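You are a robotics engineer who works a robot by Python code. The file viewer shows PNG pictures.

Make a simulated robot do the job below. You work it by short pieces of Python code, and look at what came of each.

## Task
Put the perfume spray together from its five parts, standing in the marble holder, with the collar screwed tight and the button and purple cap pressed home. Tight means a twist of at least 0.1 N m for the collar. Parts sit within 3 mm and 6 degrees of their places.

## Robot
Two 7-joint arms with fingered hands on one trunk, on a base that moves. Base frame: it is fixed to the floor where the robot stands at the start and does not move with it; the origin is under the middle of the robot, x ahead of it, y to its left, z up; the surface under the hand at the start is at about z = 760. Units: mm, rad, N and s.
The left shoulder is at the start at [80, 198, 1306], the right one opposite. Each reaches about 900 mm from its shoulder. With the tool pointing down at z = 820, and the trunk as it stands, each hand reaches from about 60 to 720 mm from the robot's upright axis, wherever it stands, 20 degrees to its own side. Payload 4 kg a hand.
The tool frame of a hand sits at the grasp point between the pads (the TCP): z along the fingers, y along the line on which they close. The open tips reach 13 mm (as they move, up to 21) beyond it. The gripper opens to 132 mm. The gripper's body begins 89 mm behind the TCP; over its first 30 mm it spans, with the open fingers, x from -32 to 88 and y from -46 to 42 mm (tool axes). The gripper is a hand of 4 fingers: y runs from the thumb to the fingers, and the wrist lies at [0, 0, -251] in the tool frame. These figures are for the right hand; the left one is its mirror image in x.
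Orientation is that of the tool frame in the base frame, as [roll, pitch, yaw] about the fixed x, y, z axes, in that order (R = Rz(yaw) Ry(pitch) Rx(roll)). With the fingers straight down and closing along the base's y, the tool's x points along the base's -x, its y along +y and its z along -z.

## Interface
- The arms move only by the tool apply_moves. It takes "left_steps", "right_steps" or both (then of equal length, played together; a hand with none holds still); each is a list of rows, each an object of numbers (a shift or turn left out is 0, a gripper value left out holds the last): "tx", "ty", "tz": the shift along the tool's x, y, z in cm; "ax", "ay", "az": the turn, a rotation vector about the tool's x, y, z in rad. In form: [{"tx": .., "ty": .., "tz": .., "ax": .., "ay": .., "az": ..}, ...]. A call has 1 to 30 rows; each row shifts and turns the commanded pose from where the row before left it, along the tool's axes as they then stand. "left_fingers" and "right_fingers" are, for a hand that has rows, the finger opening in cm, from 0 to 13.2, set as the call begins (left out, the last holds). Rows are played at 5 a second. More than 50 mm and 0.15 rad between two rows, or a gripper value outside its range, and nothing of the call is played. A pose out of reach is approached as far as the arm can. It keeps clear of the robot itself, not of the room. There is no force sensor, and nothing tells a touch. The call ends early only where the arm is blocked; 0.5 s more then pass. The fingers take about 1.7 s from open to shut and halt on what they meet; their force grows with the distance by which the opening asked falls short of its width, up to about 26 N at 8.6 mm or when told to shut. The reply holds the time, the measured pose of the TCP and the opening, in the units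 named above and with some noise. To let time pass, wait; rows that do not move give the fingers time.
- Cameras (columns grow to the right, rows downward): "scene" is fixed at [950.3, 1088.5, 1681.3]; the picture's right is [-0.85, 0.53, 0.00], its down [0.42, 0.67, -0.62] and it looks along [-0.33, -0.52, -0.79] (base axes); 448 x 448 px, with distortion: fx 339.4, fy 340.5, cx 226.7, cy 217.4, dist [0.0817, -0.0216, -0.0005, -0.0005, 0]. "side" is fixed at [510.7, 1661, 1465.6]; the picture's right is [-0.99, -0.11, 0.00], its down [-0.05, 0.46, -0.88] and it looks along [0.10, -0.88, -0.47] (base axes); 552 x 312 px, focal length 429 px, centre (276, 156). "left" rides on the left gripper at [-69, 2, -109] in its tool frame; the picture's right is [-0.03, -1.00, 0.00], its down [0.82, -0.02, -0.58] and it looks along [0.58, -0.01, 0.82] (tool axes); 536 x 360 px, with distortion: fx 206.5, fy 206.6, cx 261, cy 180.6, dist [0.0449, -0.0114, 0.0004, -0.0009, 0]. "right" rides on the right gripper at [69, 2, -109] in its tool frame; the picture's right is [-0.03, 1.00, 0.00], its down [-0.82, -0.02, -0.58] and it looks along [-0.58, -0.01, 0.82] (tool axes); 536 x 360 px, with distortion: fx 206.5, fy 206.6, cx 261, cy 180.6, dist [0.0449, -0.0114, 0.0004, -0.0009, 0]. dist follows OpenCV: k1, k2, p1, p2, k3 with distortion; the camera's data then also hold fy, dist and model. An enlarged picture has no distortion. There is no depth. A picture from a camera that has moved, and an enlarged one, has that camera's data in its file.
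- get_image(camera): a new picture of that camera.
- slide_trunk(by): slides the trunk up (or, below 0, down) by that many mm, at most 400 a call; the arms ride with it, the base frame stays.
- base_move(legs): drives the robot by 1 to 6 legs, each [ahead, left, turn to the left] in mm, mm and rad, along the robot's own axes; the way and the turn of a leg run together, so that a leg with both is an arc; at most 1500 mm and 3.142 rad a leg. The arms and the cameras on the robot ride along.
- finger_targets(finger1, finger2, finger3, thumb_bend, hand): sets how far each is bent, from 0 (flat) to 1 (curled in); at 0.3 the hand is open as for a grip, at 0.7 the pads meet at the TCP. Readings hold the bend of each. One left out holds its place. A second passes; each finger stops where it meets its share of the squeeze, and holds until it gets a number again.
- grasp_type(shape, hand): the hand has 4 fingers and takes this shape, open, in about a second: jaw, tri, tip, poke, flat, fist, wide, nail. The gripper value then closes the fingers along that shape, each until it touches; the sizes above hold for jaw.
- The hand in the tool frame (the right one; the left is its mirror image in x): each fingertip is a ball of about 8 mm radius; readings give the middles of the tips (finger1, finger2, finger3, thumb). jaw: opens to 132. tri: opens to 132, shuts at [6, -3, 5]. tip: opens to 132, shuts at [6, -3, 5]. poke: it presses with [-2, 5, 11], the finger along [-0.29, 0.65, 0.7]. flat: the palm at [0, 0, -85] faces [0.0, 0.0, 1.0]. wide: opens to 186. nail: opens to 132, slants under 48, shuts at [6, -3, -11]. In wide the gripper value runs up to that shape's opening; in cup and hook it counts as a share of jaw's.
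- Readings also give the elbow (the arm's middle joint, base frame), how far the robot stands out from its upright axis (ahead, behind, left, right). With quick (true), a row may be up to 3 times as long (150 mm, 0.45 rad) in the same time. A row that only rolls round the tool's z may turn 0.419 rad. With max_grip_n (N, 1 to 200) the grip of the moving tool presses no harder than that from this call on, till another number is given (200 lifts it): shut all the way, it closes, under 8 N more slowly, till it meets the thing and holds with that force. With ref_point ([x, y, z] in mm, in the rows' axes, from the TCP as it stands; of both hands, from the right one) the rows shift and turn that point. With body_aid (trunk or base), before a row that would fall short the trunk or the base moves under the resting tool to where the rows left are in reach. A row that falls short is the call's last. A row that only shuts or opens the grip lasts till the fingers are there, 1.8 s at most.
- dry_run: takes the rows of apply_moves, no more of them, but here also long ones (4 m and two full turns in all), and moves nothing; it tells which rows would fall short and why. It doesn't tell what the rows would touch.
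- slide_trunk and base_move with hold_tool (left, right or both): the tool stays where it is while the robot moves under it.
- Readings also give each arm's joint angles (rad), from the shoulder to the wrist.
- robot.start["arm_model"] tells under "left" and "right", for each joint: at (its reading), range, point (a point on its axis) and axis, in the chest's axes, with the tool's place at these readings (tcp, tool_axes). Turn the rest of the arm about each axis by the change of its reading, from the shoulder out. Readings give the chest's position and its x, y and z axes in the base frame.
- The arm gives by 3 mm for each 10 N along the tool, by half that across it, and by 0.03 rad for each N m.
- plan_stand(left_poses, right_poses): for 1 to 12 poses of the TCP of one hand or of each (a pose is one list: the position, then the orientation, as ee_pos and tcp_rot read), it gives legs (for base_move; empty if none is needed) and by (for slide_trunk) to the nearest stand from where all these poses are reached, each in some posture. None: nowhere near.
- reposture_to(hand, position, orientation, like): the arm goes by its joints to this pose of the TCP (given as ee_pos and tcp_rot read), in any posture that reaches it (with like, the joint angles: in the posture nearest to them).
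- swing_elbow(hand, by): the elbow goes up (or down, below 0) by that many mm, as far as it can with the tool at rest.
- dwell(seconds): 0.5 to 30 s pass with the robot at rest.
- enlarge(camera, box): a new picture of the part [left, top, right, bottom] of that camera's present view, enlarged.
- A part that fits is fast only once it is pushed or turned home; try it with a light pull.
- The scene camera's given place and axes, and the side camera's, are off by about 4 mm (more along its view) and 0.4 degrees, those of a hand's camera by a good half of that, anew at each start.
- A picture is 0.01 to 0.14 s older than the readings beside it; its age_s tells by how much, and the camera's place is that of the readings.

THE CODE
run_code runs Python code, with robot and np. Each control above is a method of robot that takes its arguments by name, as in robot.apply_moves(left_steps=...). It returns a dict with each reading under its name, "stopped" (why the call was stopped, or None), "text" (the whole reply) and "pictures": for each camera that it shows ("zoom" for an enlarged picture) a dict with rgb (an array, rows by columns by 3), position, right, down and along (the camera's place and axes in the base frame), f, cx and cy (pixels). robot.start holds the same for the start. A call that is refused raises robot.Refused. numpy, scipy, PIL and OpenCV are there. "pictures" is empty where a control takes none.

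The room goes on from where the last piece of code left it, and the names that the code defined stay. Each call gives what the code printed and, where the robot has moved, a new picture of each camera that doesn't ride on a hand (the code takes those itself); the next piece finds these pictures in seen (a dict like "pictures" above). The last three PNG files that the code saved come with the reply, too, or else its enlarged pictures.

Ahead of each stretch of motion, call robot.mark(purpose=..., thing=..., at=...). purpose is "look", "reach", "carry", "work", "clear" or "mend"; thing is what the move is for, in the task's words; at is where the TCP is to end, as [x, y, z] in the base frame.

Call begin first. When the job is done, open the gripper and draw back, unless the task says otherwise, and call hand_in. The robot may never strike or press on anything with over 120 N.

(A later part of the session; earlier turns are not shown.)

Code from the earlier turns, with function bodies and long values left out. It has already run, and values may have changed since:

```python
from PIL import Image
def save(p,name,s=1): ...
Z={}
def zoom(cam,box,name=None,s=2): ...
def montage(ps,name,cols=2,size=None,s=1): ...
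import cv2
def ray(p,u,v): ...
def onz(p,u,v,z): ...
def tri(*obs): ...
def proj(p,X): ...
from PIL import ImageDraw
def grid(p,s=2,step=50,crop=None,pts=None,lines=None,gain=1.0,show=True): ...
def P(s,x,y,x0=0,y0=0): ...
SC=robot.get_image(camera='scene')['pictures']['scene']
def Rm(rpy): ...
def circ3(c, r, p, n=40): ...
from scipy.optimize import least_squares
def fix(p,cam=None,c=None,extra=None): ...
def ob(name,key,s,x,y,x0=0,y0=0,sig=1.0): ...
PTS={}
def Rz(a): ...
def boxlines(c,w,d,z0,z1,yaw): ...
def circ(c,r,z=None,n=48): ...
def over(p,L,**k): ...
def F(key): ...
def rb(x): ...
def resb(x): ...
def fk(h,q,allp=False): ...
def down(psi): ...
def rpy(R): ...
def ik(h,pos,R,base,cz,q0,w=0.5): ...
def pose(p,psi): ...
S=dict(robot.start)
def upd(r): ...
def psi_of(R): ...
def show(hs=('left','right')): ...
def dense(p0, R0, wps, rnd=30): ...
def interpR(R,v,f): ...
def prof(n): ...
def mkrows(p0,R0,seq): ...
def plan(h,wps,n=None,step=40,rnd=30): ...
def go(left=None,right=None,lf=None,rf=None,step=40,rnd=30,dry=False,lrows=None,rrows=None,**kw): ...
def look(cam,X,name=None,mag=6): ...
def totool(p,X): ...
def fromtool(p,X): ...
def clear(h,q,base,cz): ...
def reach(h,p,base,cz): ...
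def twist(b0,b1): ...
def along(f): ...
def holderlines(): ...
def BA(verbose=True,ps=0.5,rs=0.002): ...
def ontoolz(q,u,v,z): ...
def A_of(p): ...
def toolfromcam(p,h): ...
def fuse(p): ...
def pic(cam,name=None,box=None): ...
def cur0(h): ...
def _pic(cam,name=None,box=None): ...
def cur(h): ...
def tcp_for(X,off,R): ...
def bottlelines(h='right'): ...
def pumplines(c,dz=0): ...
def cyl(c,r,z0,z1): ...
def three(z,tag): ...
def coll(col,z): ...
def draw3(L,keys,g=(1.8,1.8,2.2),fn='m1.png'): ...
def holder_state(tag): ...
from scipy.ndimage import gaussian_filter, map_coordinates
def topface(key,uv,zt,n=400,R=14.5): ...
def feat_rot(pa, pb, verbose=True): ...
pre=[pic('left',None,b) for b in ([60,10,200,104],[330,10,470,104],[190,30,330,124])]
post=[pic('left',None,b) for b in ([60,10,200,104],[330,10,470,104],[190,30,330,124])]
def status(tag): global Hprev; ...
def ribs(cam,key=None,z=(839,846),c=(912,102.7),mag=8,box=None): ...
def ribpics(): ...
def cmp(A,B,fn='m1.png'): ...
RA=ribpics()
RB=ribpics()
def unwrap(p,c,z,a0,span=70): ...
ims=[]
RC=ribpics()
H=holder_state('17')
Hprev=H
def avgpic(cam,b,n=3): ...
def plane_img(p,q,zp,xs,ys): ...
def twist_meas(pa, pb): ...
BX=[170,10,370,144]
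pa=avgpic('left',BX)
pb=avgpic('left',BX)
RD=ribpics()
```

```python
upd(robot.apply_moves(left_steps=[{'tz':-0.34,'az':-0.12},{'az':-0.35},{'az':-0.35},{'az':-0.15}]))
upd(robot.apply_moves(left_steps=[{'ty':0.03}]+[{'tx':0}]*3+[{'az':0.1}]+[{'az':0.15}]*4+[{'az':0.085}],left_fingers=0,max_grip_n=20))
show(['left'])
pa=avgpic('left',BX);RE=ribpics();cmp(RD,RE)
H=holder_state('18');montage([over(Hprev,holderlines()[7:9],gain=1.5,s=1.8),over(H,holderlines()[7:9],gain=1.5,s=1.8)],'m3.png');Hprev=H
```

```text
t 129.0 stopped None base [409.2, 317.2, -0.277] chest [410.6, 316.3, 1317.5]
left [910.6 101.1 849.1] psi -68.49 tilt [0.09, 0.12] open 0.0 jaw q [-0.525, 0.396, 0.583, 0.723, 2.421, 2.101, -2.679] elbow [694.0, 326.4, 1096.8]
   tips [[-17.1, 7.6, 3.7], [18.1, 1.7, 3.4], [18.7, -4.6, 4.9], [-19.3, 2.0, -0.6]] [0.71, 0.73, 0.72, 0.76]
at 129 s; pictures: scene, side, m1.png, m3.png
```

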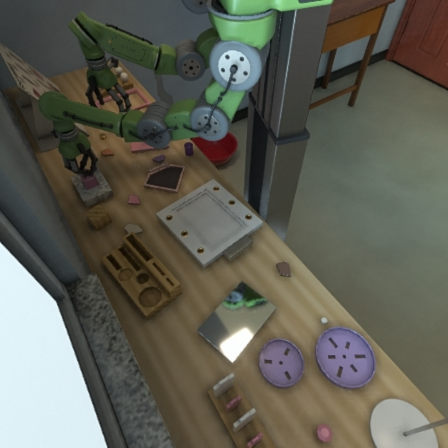

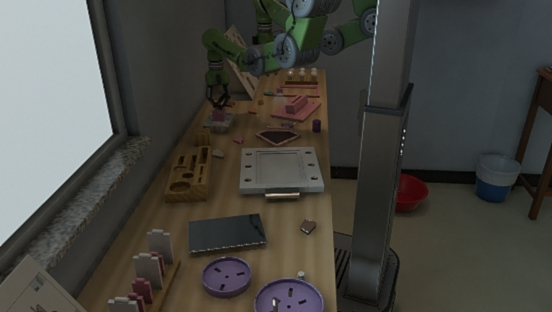

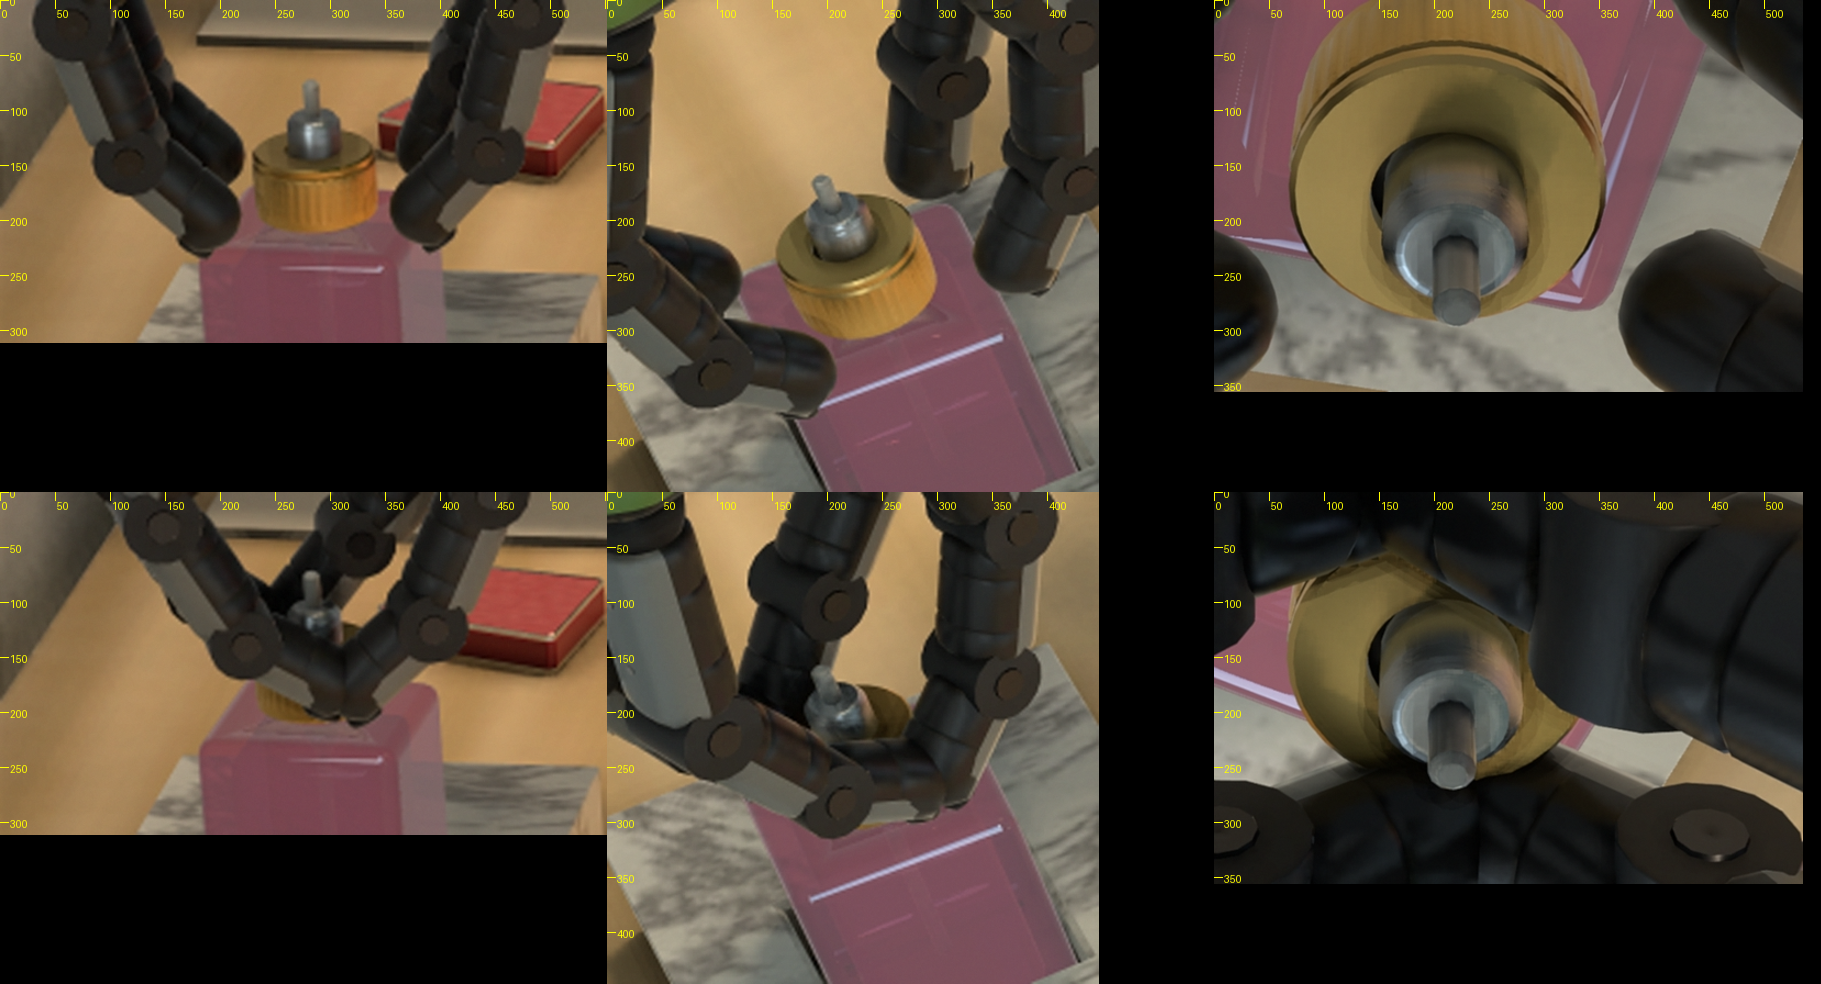

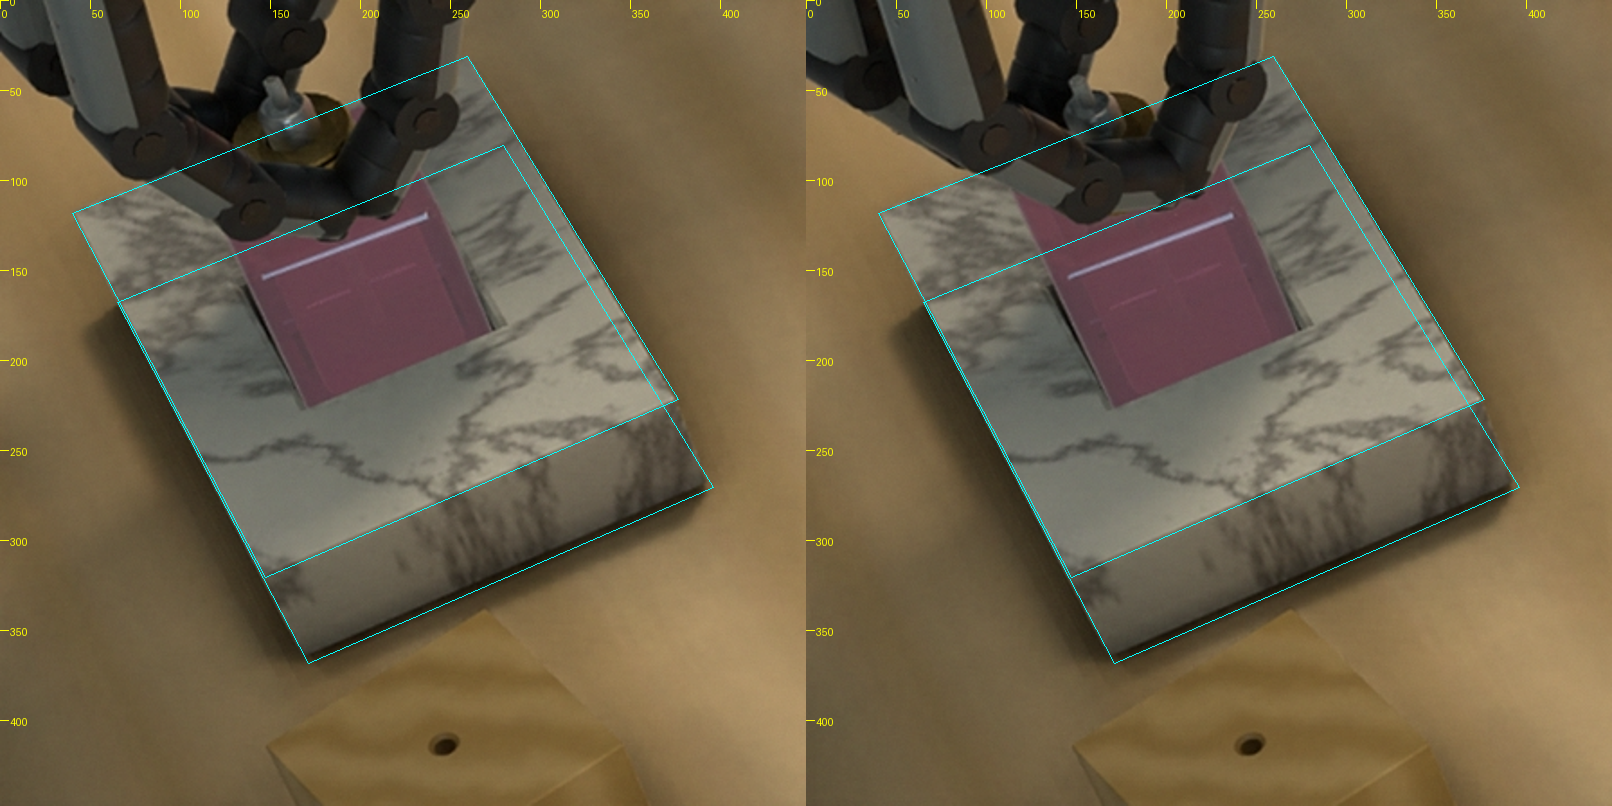

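```python
pa=avgpic('left',BX);pa_full=avgpic('left',None)
upd(robot.apply_moves(left_steps=[{'tx':0}]*2,left_fingers=3.2))
pb=avgpic('left',BX);pb_full=avgpic('left',None)
print('now',twist_meas(pa,pb));show(['left'])
def twist_aff(pa,pb):
    q=fix(pa);xs=np.arange(860,965,0.2);ys=np.arange(30,175,0.2)
    A=plane_img(pa,q,791.7,xs,ys);B=plane_img(pb,q,791.7,xs,ys)
    X,Y=np.meshgrid(xs,ys);m=np.isfinite(A)&np.isfinite(B)&(X>866)&(X<957)&(Y>37)&(Y<72)
    m=cv2.erode(m.astype(np.uint8),np.ones((11,11)))
    def hp(I): I=np.nan_to_num(I,nan=70);return (gaussian_filter(I,1)/gaussian_filter(I,12)).astype(np.float32)
    cc,W=cv2.findTransformECC(hp(A),hp(B),np.eye(2,3,dtype=np.float32),cv2.MOTION_AFFINE,(3,200,1e-8),m,1)
    return np.round(np.degrees([-W[1,0],W[0,1]]),3).tolist(),np.round(W,4).tolist(),cc
print(twist_aff(pa,pb))
RF=ribpics();cmp(RD,RF)
ims=[]
for nm,p,c in [('D side',RD[0],(911.9,102.6)),('F side',RF[0],(911.9,102.6)),('D scene',RD[1],(911.9,102.6)),('F scene',RF[1],(911.9,102.6))]:
    I,th=unwrap(p,c,(848,835),95);J=(I-gaussian_filter(I,(0,16)))/gaussian_filter(I,(0,16))
    im=Image.fromarray(np.clip(128+J*1500,0,255).astype(np.uint8)).resize((1683,160)).convert('RGB');d=ImageDraw.Draw(im)
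    for a in range(30,170,10): x=(a-25)*12;d.line([(x,0),(x,12)],fill=(255,255,0));d.text((x+2,2),str(a),fill=(255,255,0))
    d.text((5,140),nm,fill=(255,0,0));ims.append(im)
montage(ims,'m2.png',cols=1)
```

```text
now (np.float32(-0.6690851), array([-0.1,  0.2]), 0.9810423040282428, 81847)
t 130.4 stopped None base [409.2, 317.2, -0.277] chest [410.8, 316.1, 1317.5]
left [910.6 100.9 848.9] psi -68.43 tilt [-0.01, 0.16] open 31.6 jaw q [-0.525, 0.396, 0.583, 0.721, 2.421, 2.101, -2.679] elbow [694.0, 326.4, 1096.8]
   tips [[-17.8, 24.0, 5.0], [18.1, 23.7, 4.8], [18.6, -24.2, 4.4], [-18.7, -24.2, 5.3]] [0.6, 0.6, 0.6, 0.61]
([-0.6639999747276306, -0.5929999947547913], [[1.0009000301361084, -0.010400000028312206, 3.3364999294281006], [0.011599999852478504, 1.000100016593933, -1.7711999416351318]], 0.9918158116412376)
at 130 s; pictures: scene, side, m1.png, m2.png
```

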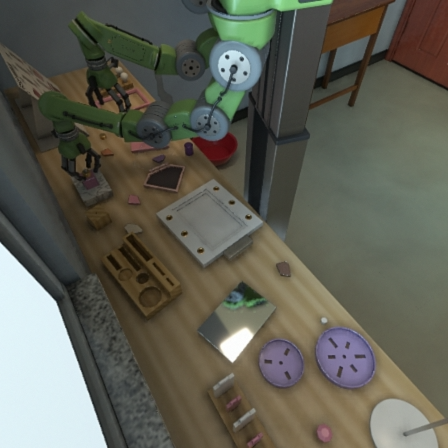

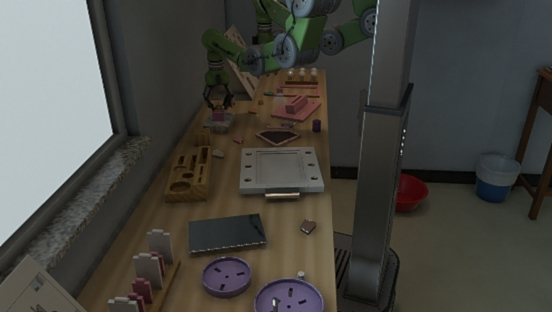

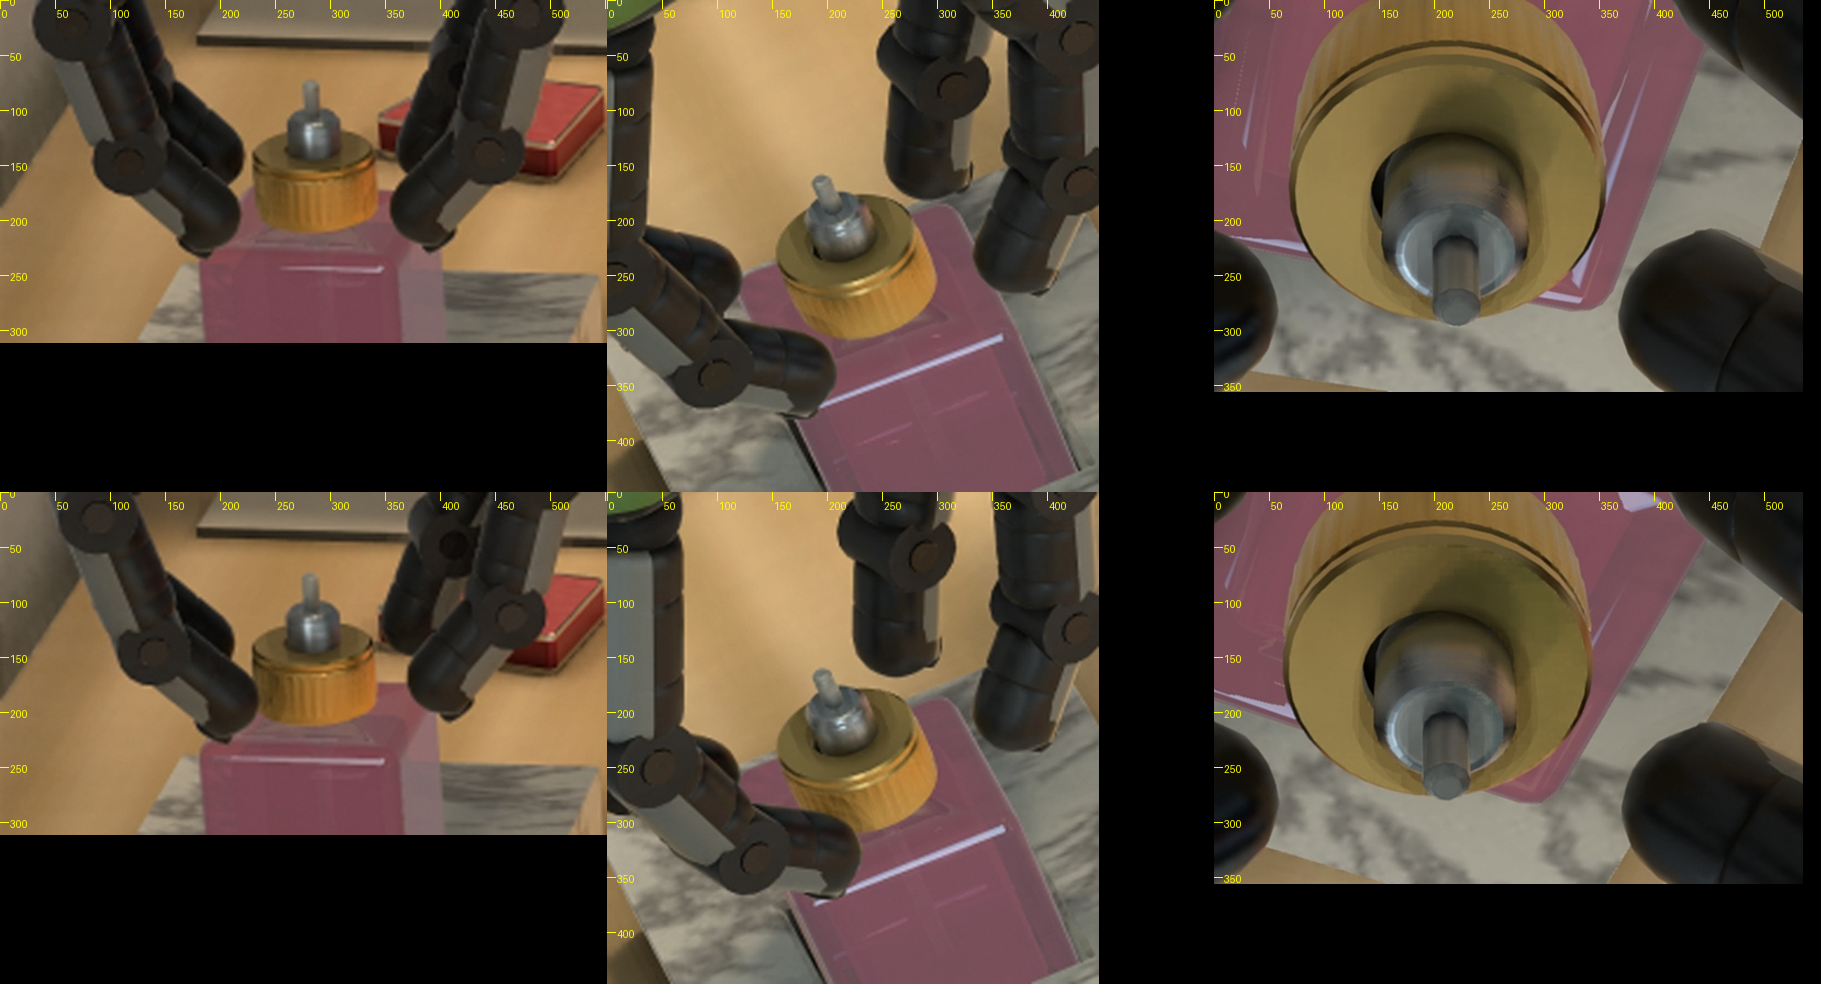

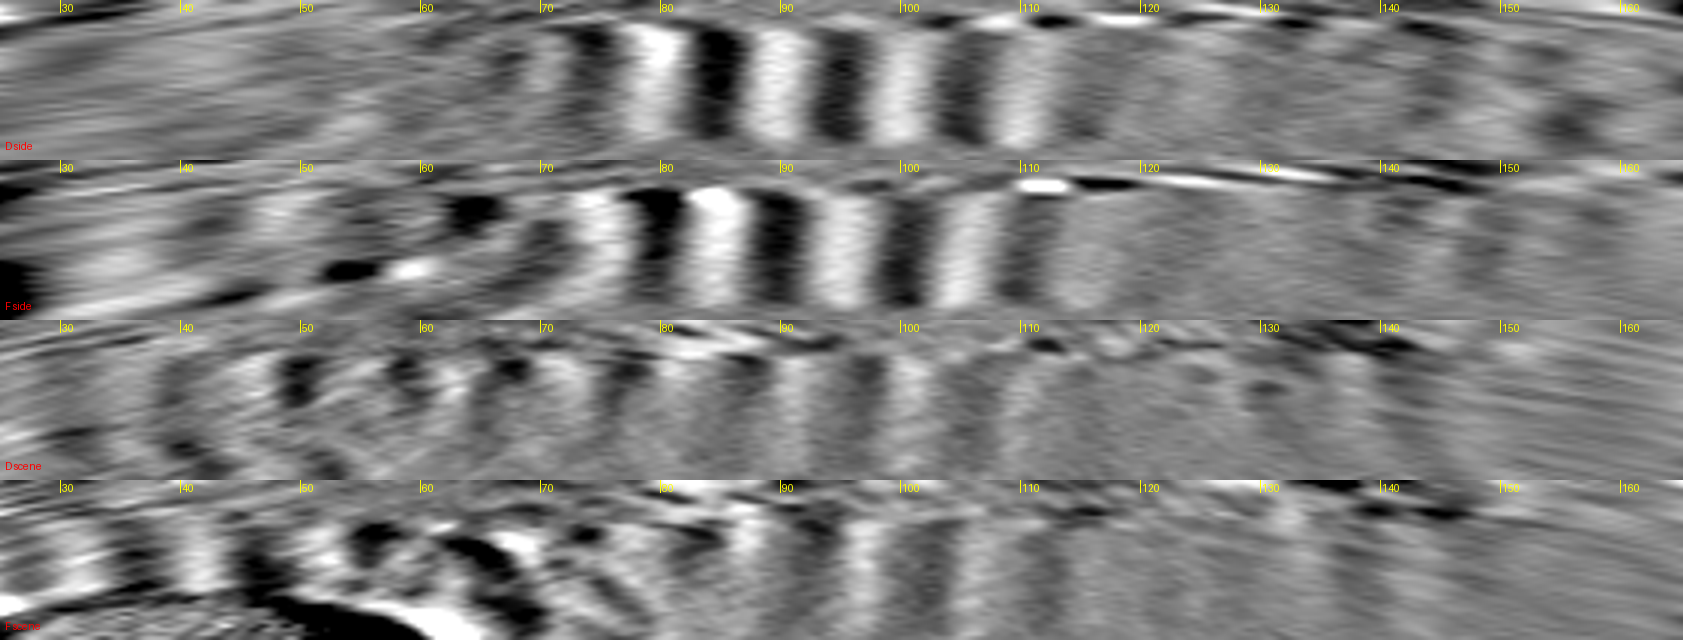

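```python
BT=PTS['btn'][:2].copy()
a=look('scene',[*BT,768],'sc_btn2',mag=12);b=look('side',[*BT,768],'sd_btn2',mag=10)
c=look('scene',[545,990,775],'sc_tray',mag=5);d=look('side',[545,985,775],'sd_tray',mag=5)
BL=[circ(BT,8.5,772.6),circ(BT,8.5,760.5)]
montage([over(a,BL,gain=1.1,s=3,crop=(100,100,350,350)),over(b,BL,gain=1.4,s=3,crop=(150,30,400,280))],'m1.png')
TL=[circ([540,1000],65,778)]
montage([over(c,TL,gain=1.1,s=1.6),over(d,TL,gain=1.4,s=1.6)],'m2.png')
```

```text
at 130 s; pictures: m1.png, m2.png
```

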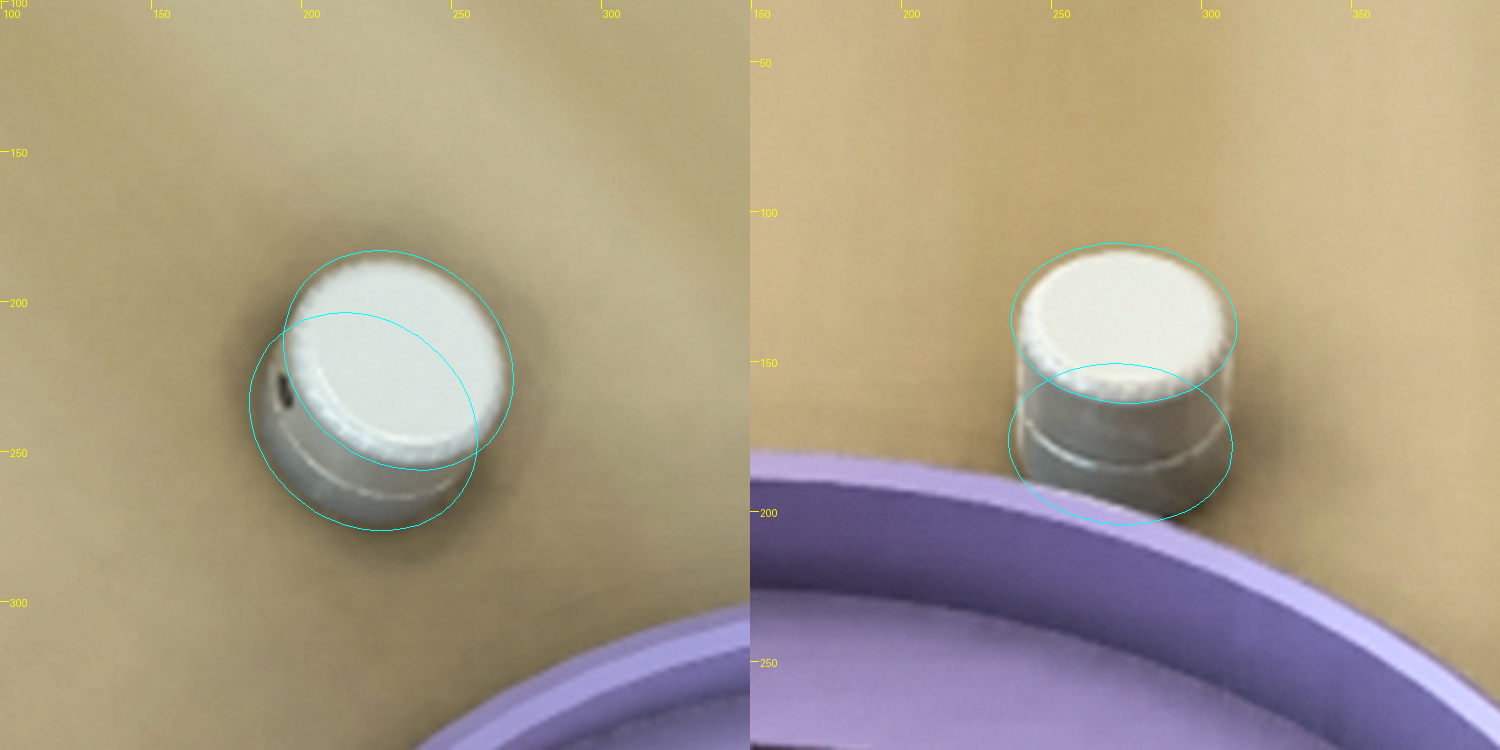

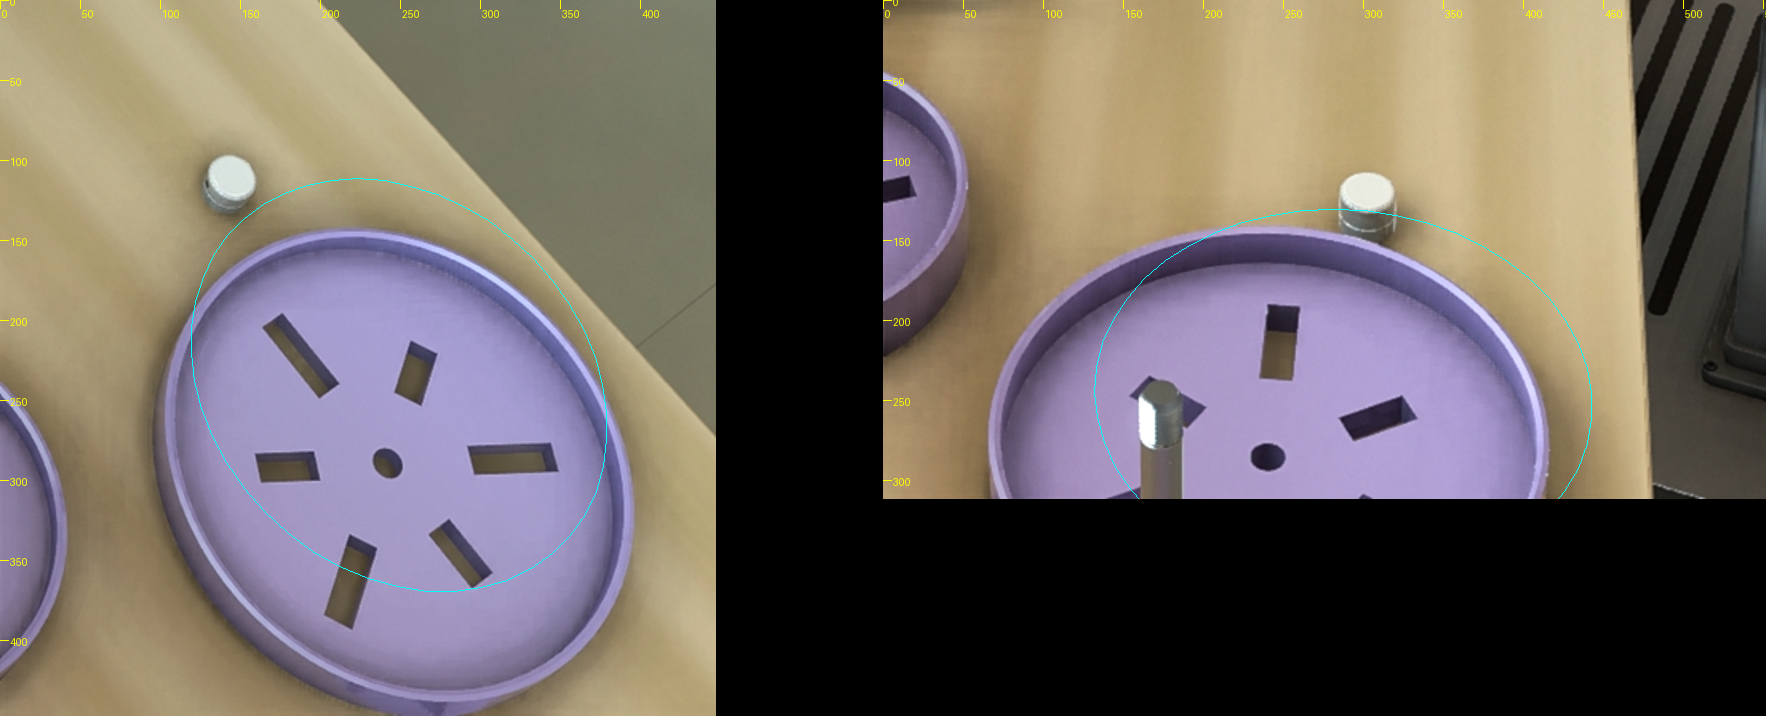

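```python
o1=[(345,227),(220,280),(166,400),(215,570),(430,700),(600,630),(633,520),(540,300)];o2=[(1262,226),(1080,275),(989,430),(1400,250),(1510,340),(1548,440)]
def rt(x): 
    return np.r_[[np.linalg.norm(onz(F('sc_tray'),*P(1.6,*a),x[2])[:2]-x[:2])-x[3] for a in o1],[np.linalg.norm(onz(F('sd_tray'),*P(1.6,a[0]-883,a[1]),x[2])[:2]-x[:2])-x[3] for a in o2]]
s=least_squares(rt,[560,1015,780,73]);print('tray',s.x,s.fun,'gap to button centre',np.linalg.norm(s.x[:2]-BT)-s.x[3],np.degrees(np.arctan2(*(s.x[:2]-BT)[::-1])))
o,d=ray(F('sc_btn2'),*P(3,285,391,100,100));ts=np.linspace(900,1100,20001);Pp=o+ts[:,None]*d;i=np.argmax(np.linalg.norm(Pp[:,:2]-BT,axis=1)<8);print('nozzle',Pp[i],np.degrees(np.arctan2(*(Pp[i,:2]-BT)[::-1])))
print('rod base',onz(fix(SC,'scene'),403,432,770),'top',tri((fix(SC,'scene'),447,417),(F('sd_tray'),*P(1.6,1160-883,395))))
PSB=np.radians(80);Rb_=down(PSB)
T=tcp_for([*BT,769.0],[-18,0,5],Rb_);print(T)
p0,R0_=cur('left')
W=[(p0+[0,0,45],None),([640,780,900],(Rb_,PSB-psi_of(R0_))),(T+[0,0,60],None),(T+[0,0,35],None)]
go(left=W,step=46,dry=True)
go(left=W+[(T,None)],step=49,dry=True)
print(ik('left',T,Rb_,S['robot x, y, heading'],1317,np.array([1.8,-0.1,1,0.7,2.5,1.9,-2.3]))[0].round(2).tolist())
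```

```text
tray [ 558.1 1017.8  781.3   71.9] [ 0.2 -0.3  0.   0.3 -0.3  0.1 -0.7  1.9 -0.9  0.6  0.1  0.3 -1.1 -0.2] gap to button centre 26.45230351794939 78.02084854265121
nozzle [544.9 918.3 769.1] -24.65145270039602
rod base [ 562.2 1198.7  770. ] top (array([ 566.5, 1196.9,  976.4]), [0.97, 0.97])
[534.5 903.9 774. ]
25 rows: left hand would fall short: row 11, 12, 13, 14, 15, 16, 17, 18, 19, 20, 21, 22, 23, 24 (row 11: the arm would meet the robot's body; short by 16.0 mm and 0.052 rad; another posture of the arm reaches the last pose; with body_aid the robot looks for a place from which the rows are in reach)
left fingertips at the last pose, as now bent (base frame): [[515.0, 928.0, 801.0], [509.0, 892.0, 801.0], [556.0, 884.0, 801.0], [563.0, 919.0, 801.0]]
25 rows: left hand would fall short: row 11, 12, 13, 14, 15, 16, 17, 18, 19, 20, 21, 22, 23 (row 11: the arm would meet the robot's body; short by 31.0 mm and 0.105 rad; another posture of the arm reaches the last pose; with body_aid the robot looks for a place from which the rows are in reach)
left fingertips at the last pose, as now bent (base frame): [[515.0, 927.0, 766.0], [509.0, 892.0, 766.0], [556.0, 883.0, 766.0], [562.0, 919.0, 766.0]]
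[1.86, -0.21, 1.02, 0.74, 2.53, 1.9, -2.36]
at 130 s; pictures: scene, side
```

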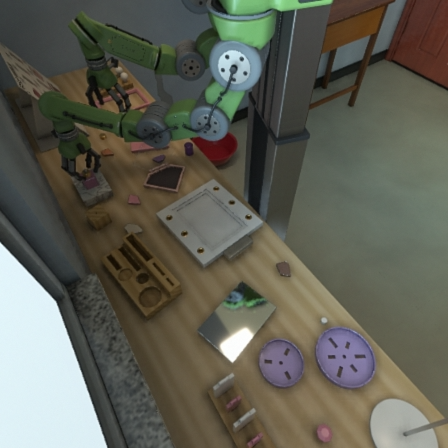

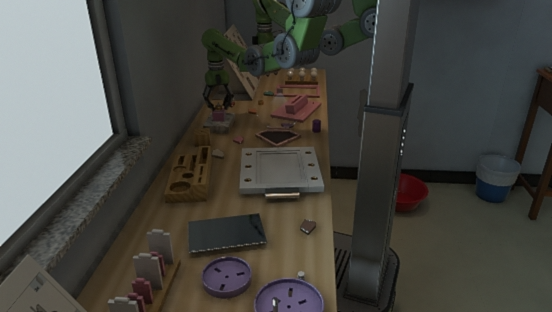

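```python
ps0=psi_of(R0_)
def wp(p,psi,prev): return (p,(down(psi),psi-prev))
a1,a2,a3=np.radians(-25),np.radians(30),np.radians(70)
W=[(p0+[0,0,45],None),wp([930,420,900],a1,ps0),wp([820,740,895],a2,a1),wp([610,885,860],a3,a2),wp(T+[0,0,38],PSB,a3)]
r=go(left=W,step=47,rnd=40,dry=True)
n=len(plan('left',W,step=47,rnd=40));print(n)
```

```text
24 rows: every row is in reach
left fingertips at the last pose, as now bent (base frame): [[516.0, 928.0, 804.0], [509.0, 892.0, 804.0], [557.0, 884.0, 804.0], [563.0, 919.0, 804.0]]
24
at 130 s; pictures: scene, side
```

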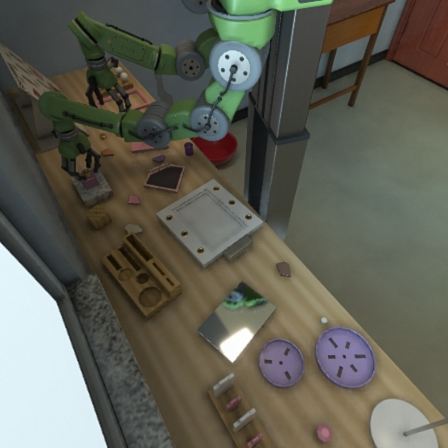

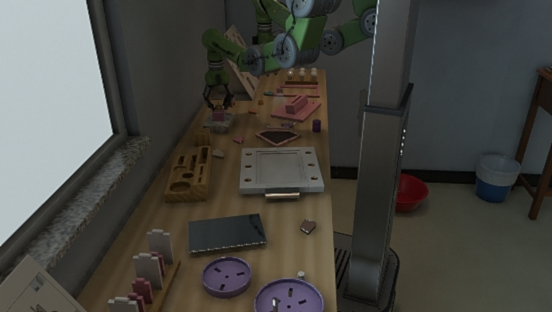

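```python
W=[(p0+[0,0,58],None),wp([910,420,905],a1,ps0),wp([820,740,895],a2,a1),wp([610,885,860],a3,a2),wp(T+[0,0,38],PSB,a3)]
robot.mark(purpose='reach',thing='button',at=T.tolist())
go(left=W,step=47,rnd=25,lf=2.8,max_grip_n=200)
show(['left']);print(cur('left')[0])
a=look('left',[*BT,770],'l_b1',mag=6);BL=[circ(BT,8,772.6),circ(BT,8,760.5)]
over(a,BL,gain=1.0).save('m1.png')
k=three(850,'n20');SL=pumplines([911.9,102.8],16.3)[:2]+coll([911.9,102.8],848)
draw3(SL,k,fn='m2.png')
```

```text
t 135.8 stopped None base [409.2, 317.2, -0.277] chest [410.2, 318.1, 1326.2]
left [536.  908.1 808.8] psi 79.79 tilt [-0.01, -0.2] open 28.0 jaw q [1.862, -0.106, 0.789, 1.038, 2.405, 2.135, -2.498] elbow [536.5, 601.7, 1052.6]
   tips [[-17.8, 22.1, 4.8], [17.9, 22.4, 4.6], [18.1, -22.3, 5.3], [-18.4, -22.8, 5.0]] [0.62, 0.62, 0.61, 0.62]
[536.  908.1 808.8]
at 136 s; pictures: scene, side, m1.png, m2.png
```

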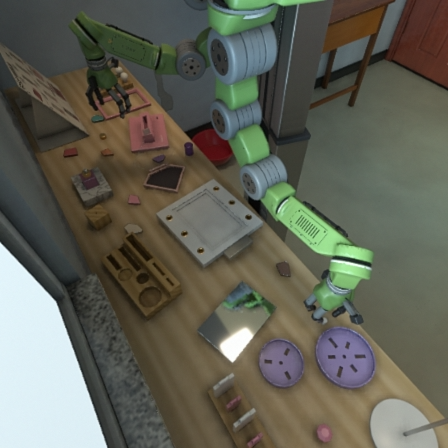

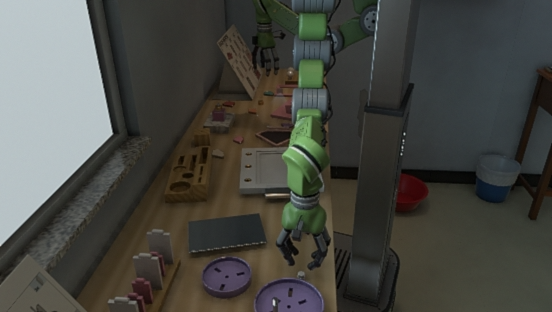

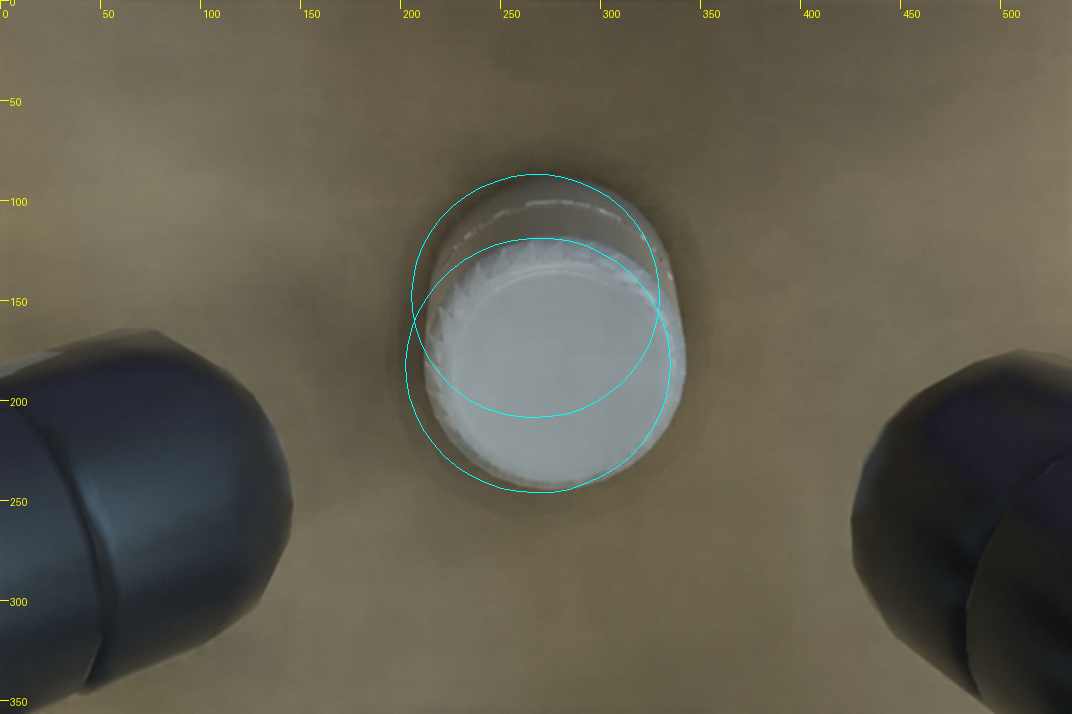

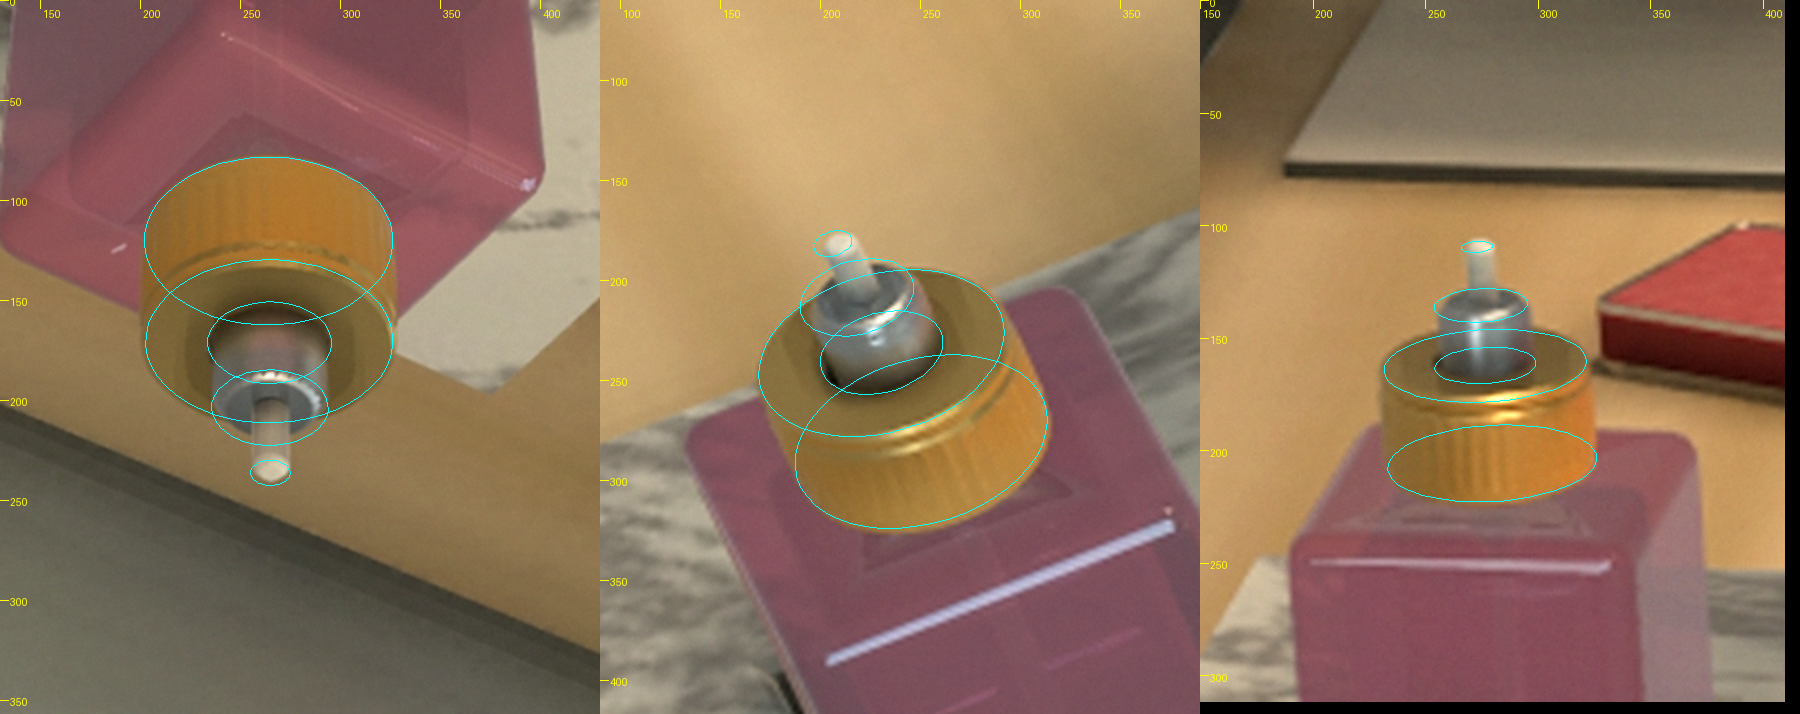

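```python
q=fix(Z['l_b1']);X=onz(q,*P(2,555,366),772.4);print(X,totool(q,X))
BT=X[:2];PSB=np.radians(85);Rb_=down(PSB)
T=tcp_for([*BT,769.3],[-18,0,5],Rb_);print(T)
go(left=[(T+[0,0,20],Rb_),(T+[0,0,1],None)],step=9,rnd=4)
show(['left']);print(cur('left')[0])
a=pic('left','l_b2',[215,95,305,155]);q=fix(a);BL=[circ(BT,8,772.6),circ(BT,8,760.5)]
over(a,BL,gain=1.3).save('m1.png')
print(proj(q,fromtool(q,[[-18,14,5],[-18,-14,5],[-18,0,5]]))*2)
b=look('side',[*BT,775],'sd_b5',mag=7);over(b,BL,gain=1.6).save('m2.png')
```

```text
[538.7 921.6 772.4] [-13.9  -0.3  36.4]
[537.1 903.7 774.3]
t 138.3 stopped None base [409.2, 317.2, -0.277] chest [410.1, 318.2, 1326.2]
left [536.1 900.4 775.7] psi 85.15 tilt [0.1, -0.01] open 28.0 jaw q [1.861, -0.099, 0.698, 1.047, 2.471, 2.019, -2.335] elbow [537.6, 593.0, 1039.5]
   tips [[-17.8, 22.1, 4.8], [17.9, 22.4, 4.6], [18.1, -22.3, 5.3], [-18.4, -22.8, 5.0]] [0.62, 0.62, 0.61, 0.62]
[536.1 900.4 775.7]
[[322.7 523.5]
 [886.8 535.2]
 [605.2 529.3]]
at 138 s; pictures: scene, side, m1.png, m2.png
```

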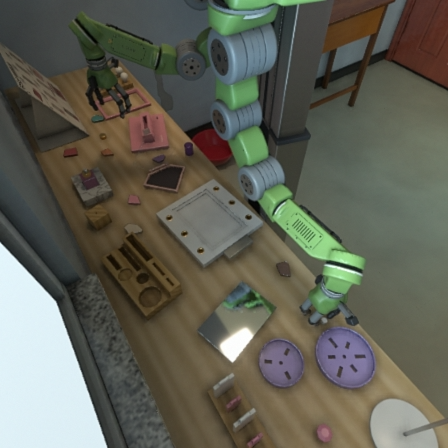

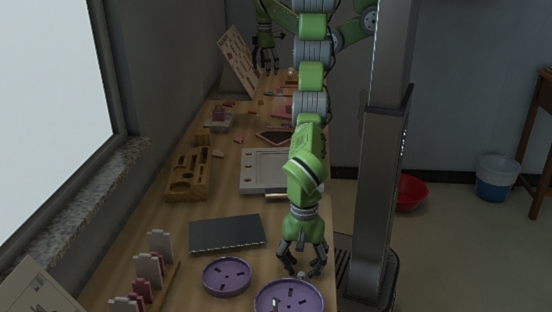

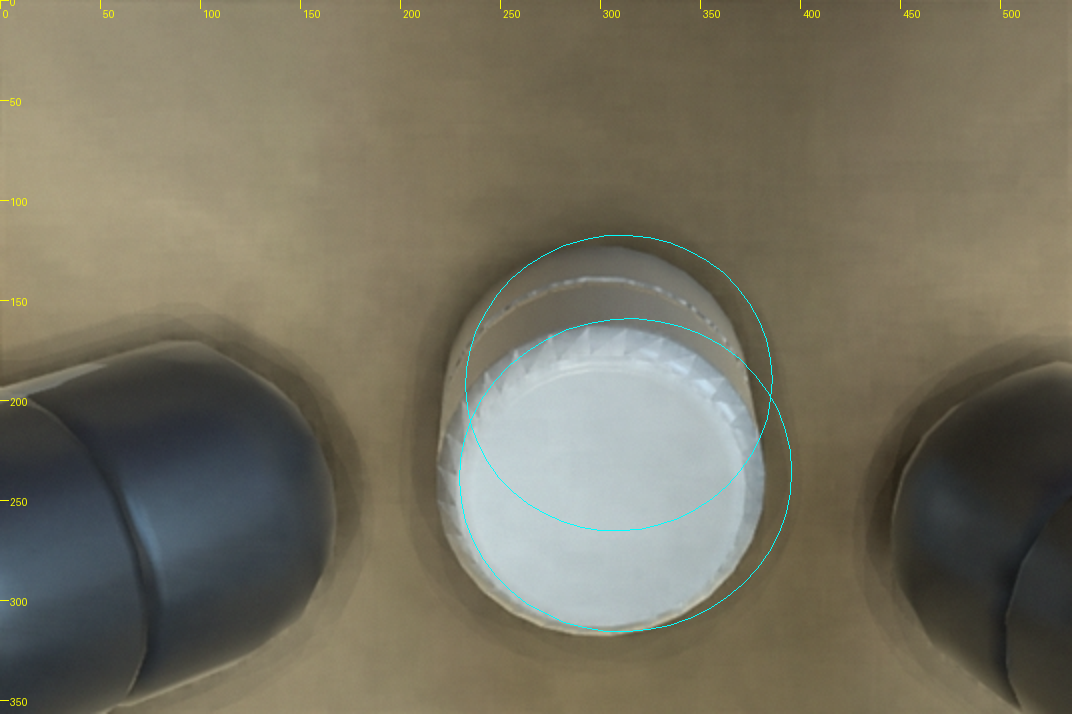

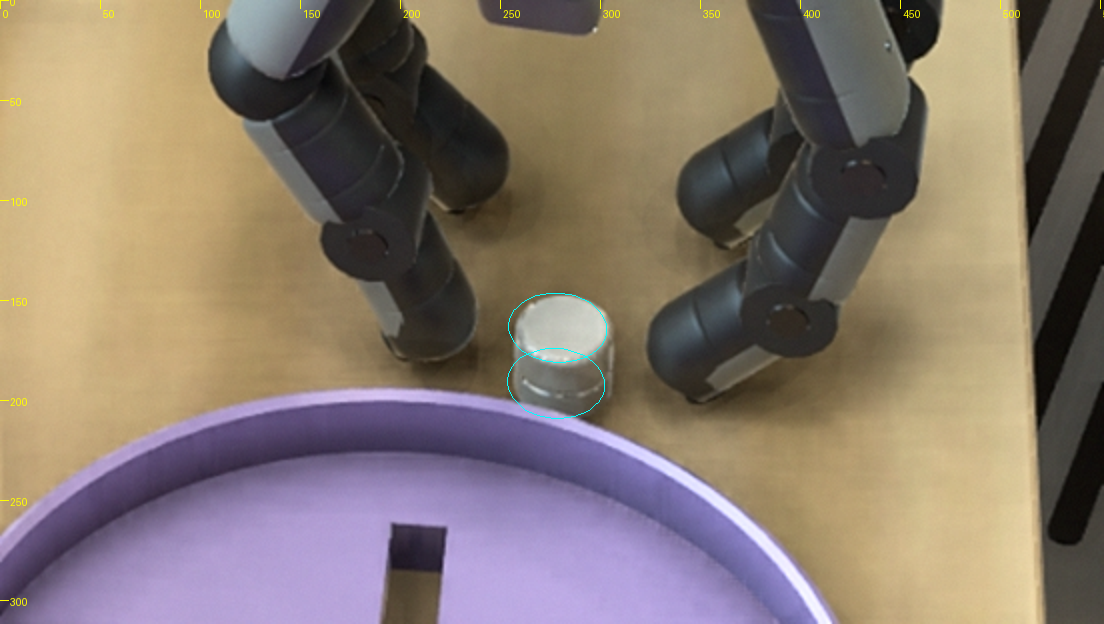

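```python
off=totool(q,onz(q,*P(2,601,483),772.2));print(off)
upd(robot.apply_moves(left_steps=[{'tx':float(off[0]+18)/10,'ty':float(off[1]+0.3)/10,'tz':0.11},{'tx':0}]))
a=pic('left','l_b3',[215,95,305,155]);q=fix(a);print(cur('left')[0])
grid(a,gain=1.3,lines=[proj(q,fromtool(q,circ([-18,-0.3,2.4],8)))]).save('m1.png')
```

```text
[-21.1   0.4   3.5]
[536.3 904.2 774.8]
at 139 s; pictures: scene, side, m1.png
```

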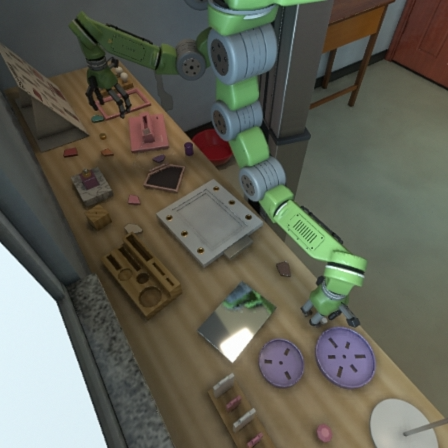

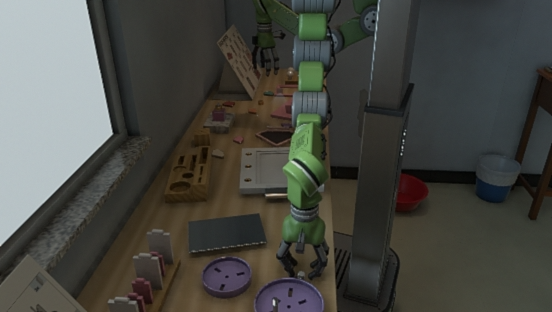

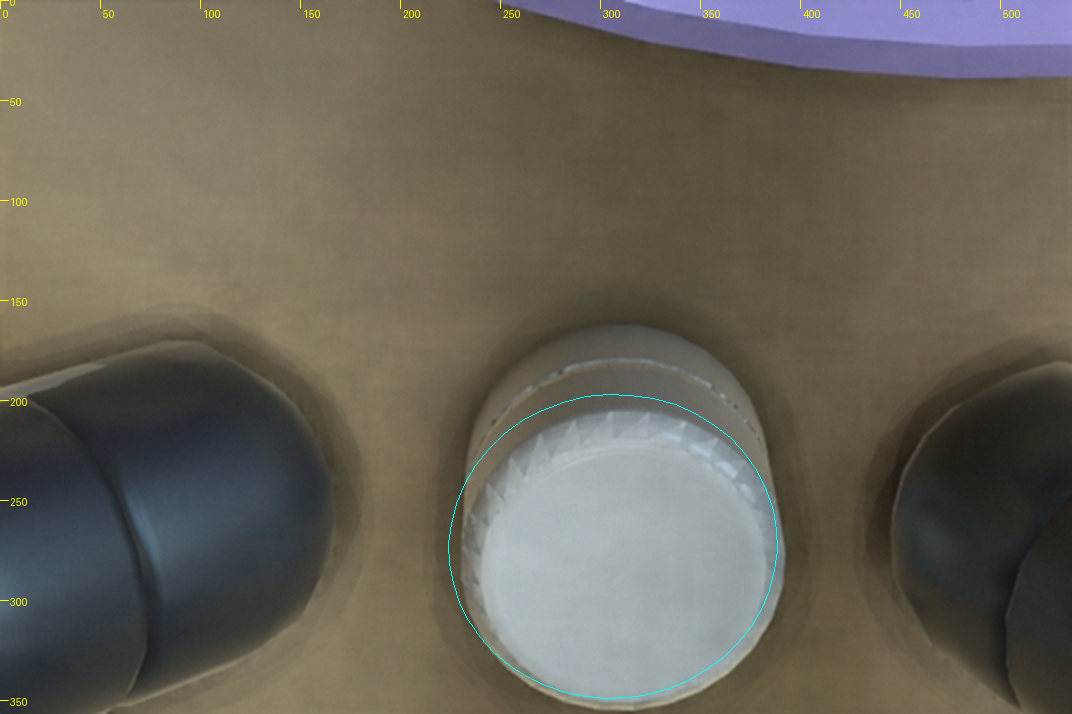

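```python
upd(robot.apply_moves(left_steps=[{'tx':0.06,'ty':-0.04}]+[{'tx':0}]*4,left_fingers=0,max_grip_n=7.5))
show(['left'])
a=pic('left','l_b4',[215,105,305,165]);q=fix(a);print(cur('left')[0])
grid(a,gain=1.3,lines=[proj(q,fromtool(q,circ([-18,-0.3,2.4],8)))]).save('m1.png')
b=look('side',[*BT,775],'sd_b6',mag=7);grid(b,gain=1.6).save('m2.png')
```

```text
t 140.7 stopped None base [409.2, 317.2, -0.277] chest [410.1, 318.2, 1326.2]
left [536.6 904.  774.7] psi 85.18 tilt [0.05, -0.02] open 6.8 jaw q [1.861, -0.084, 0.689, 1.037, 2.477, 2.011, -2.334] elbow [538.4, 596.6, 1042.9]
   tips [[-18.2, 14.9, 5.1], [17.8, 5.7, 4.0], [18.2, -6.2, 3.9], [-18.5, -11.6, 5.1]] [0.66, 0.71, 0.71, 0.67]
[536.6 904.  774.7]
at 141 s; pictures: scene, side, m1.png, m2.png
```

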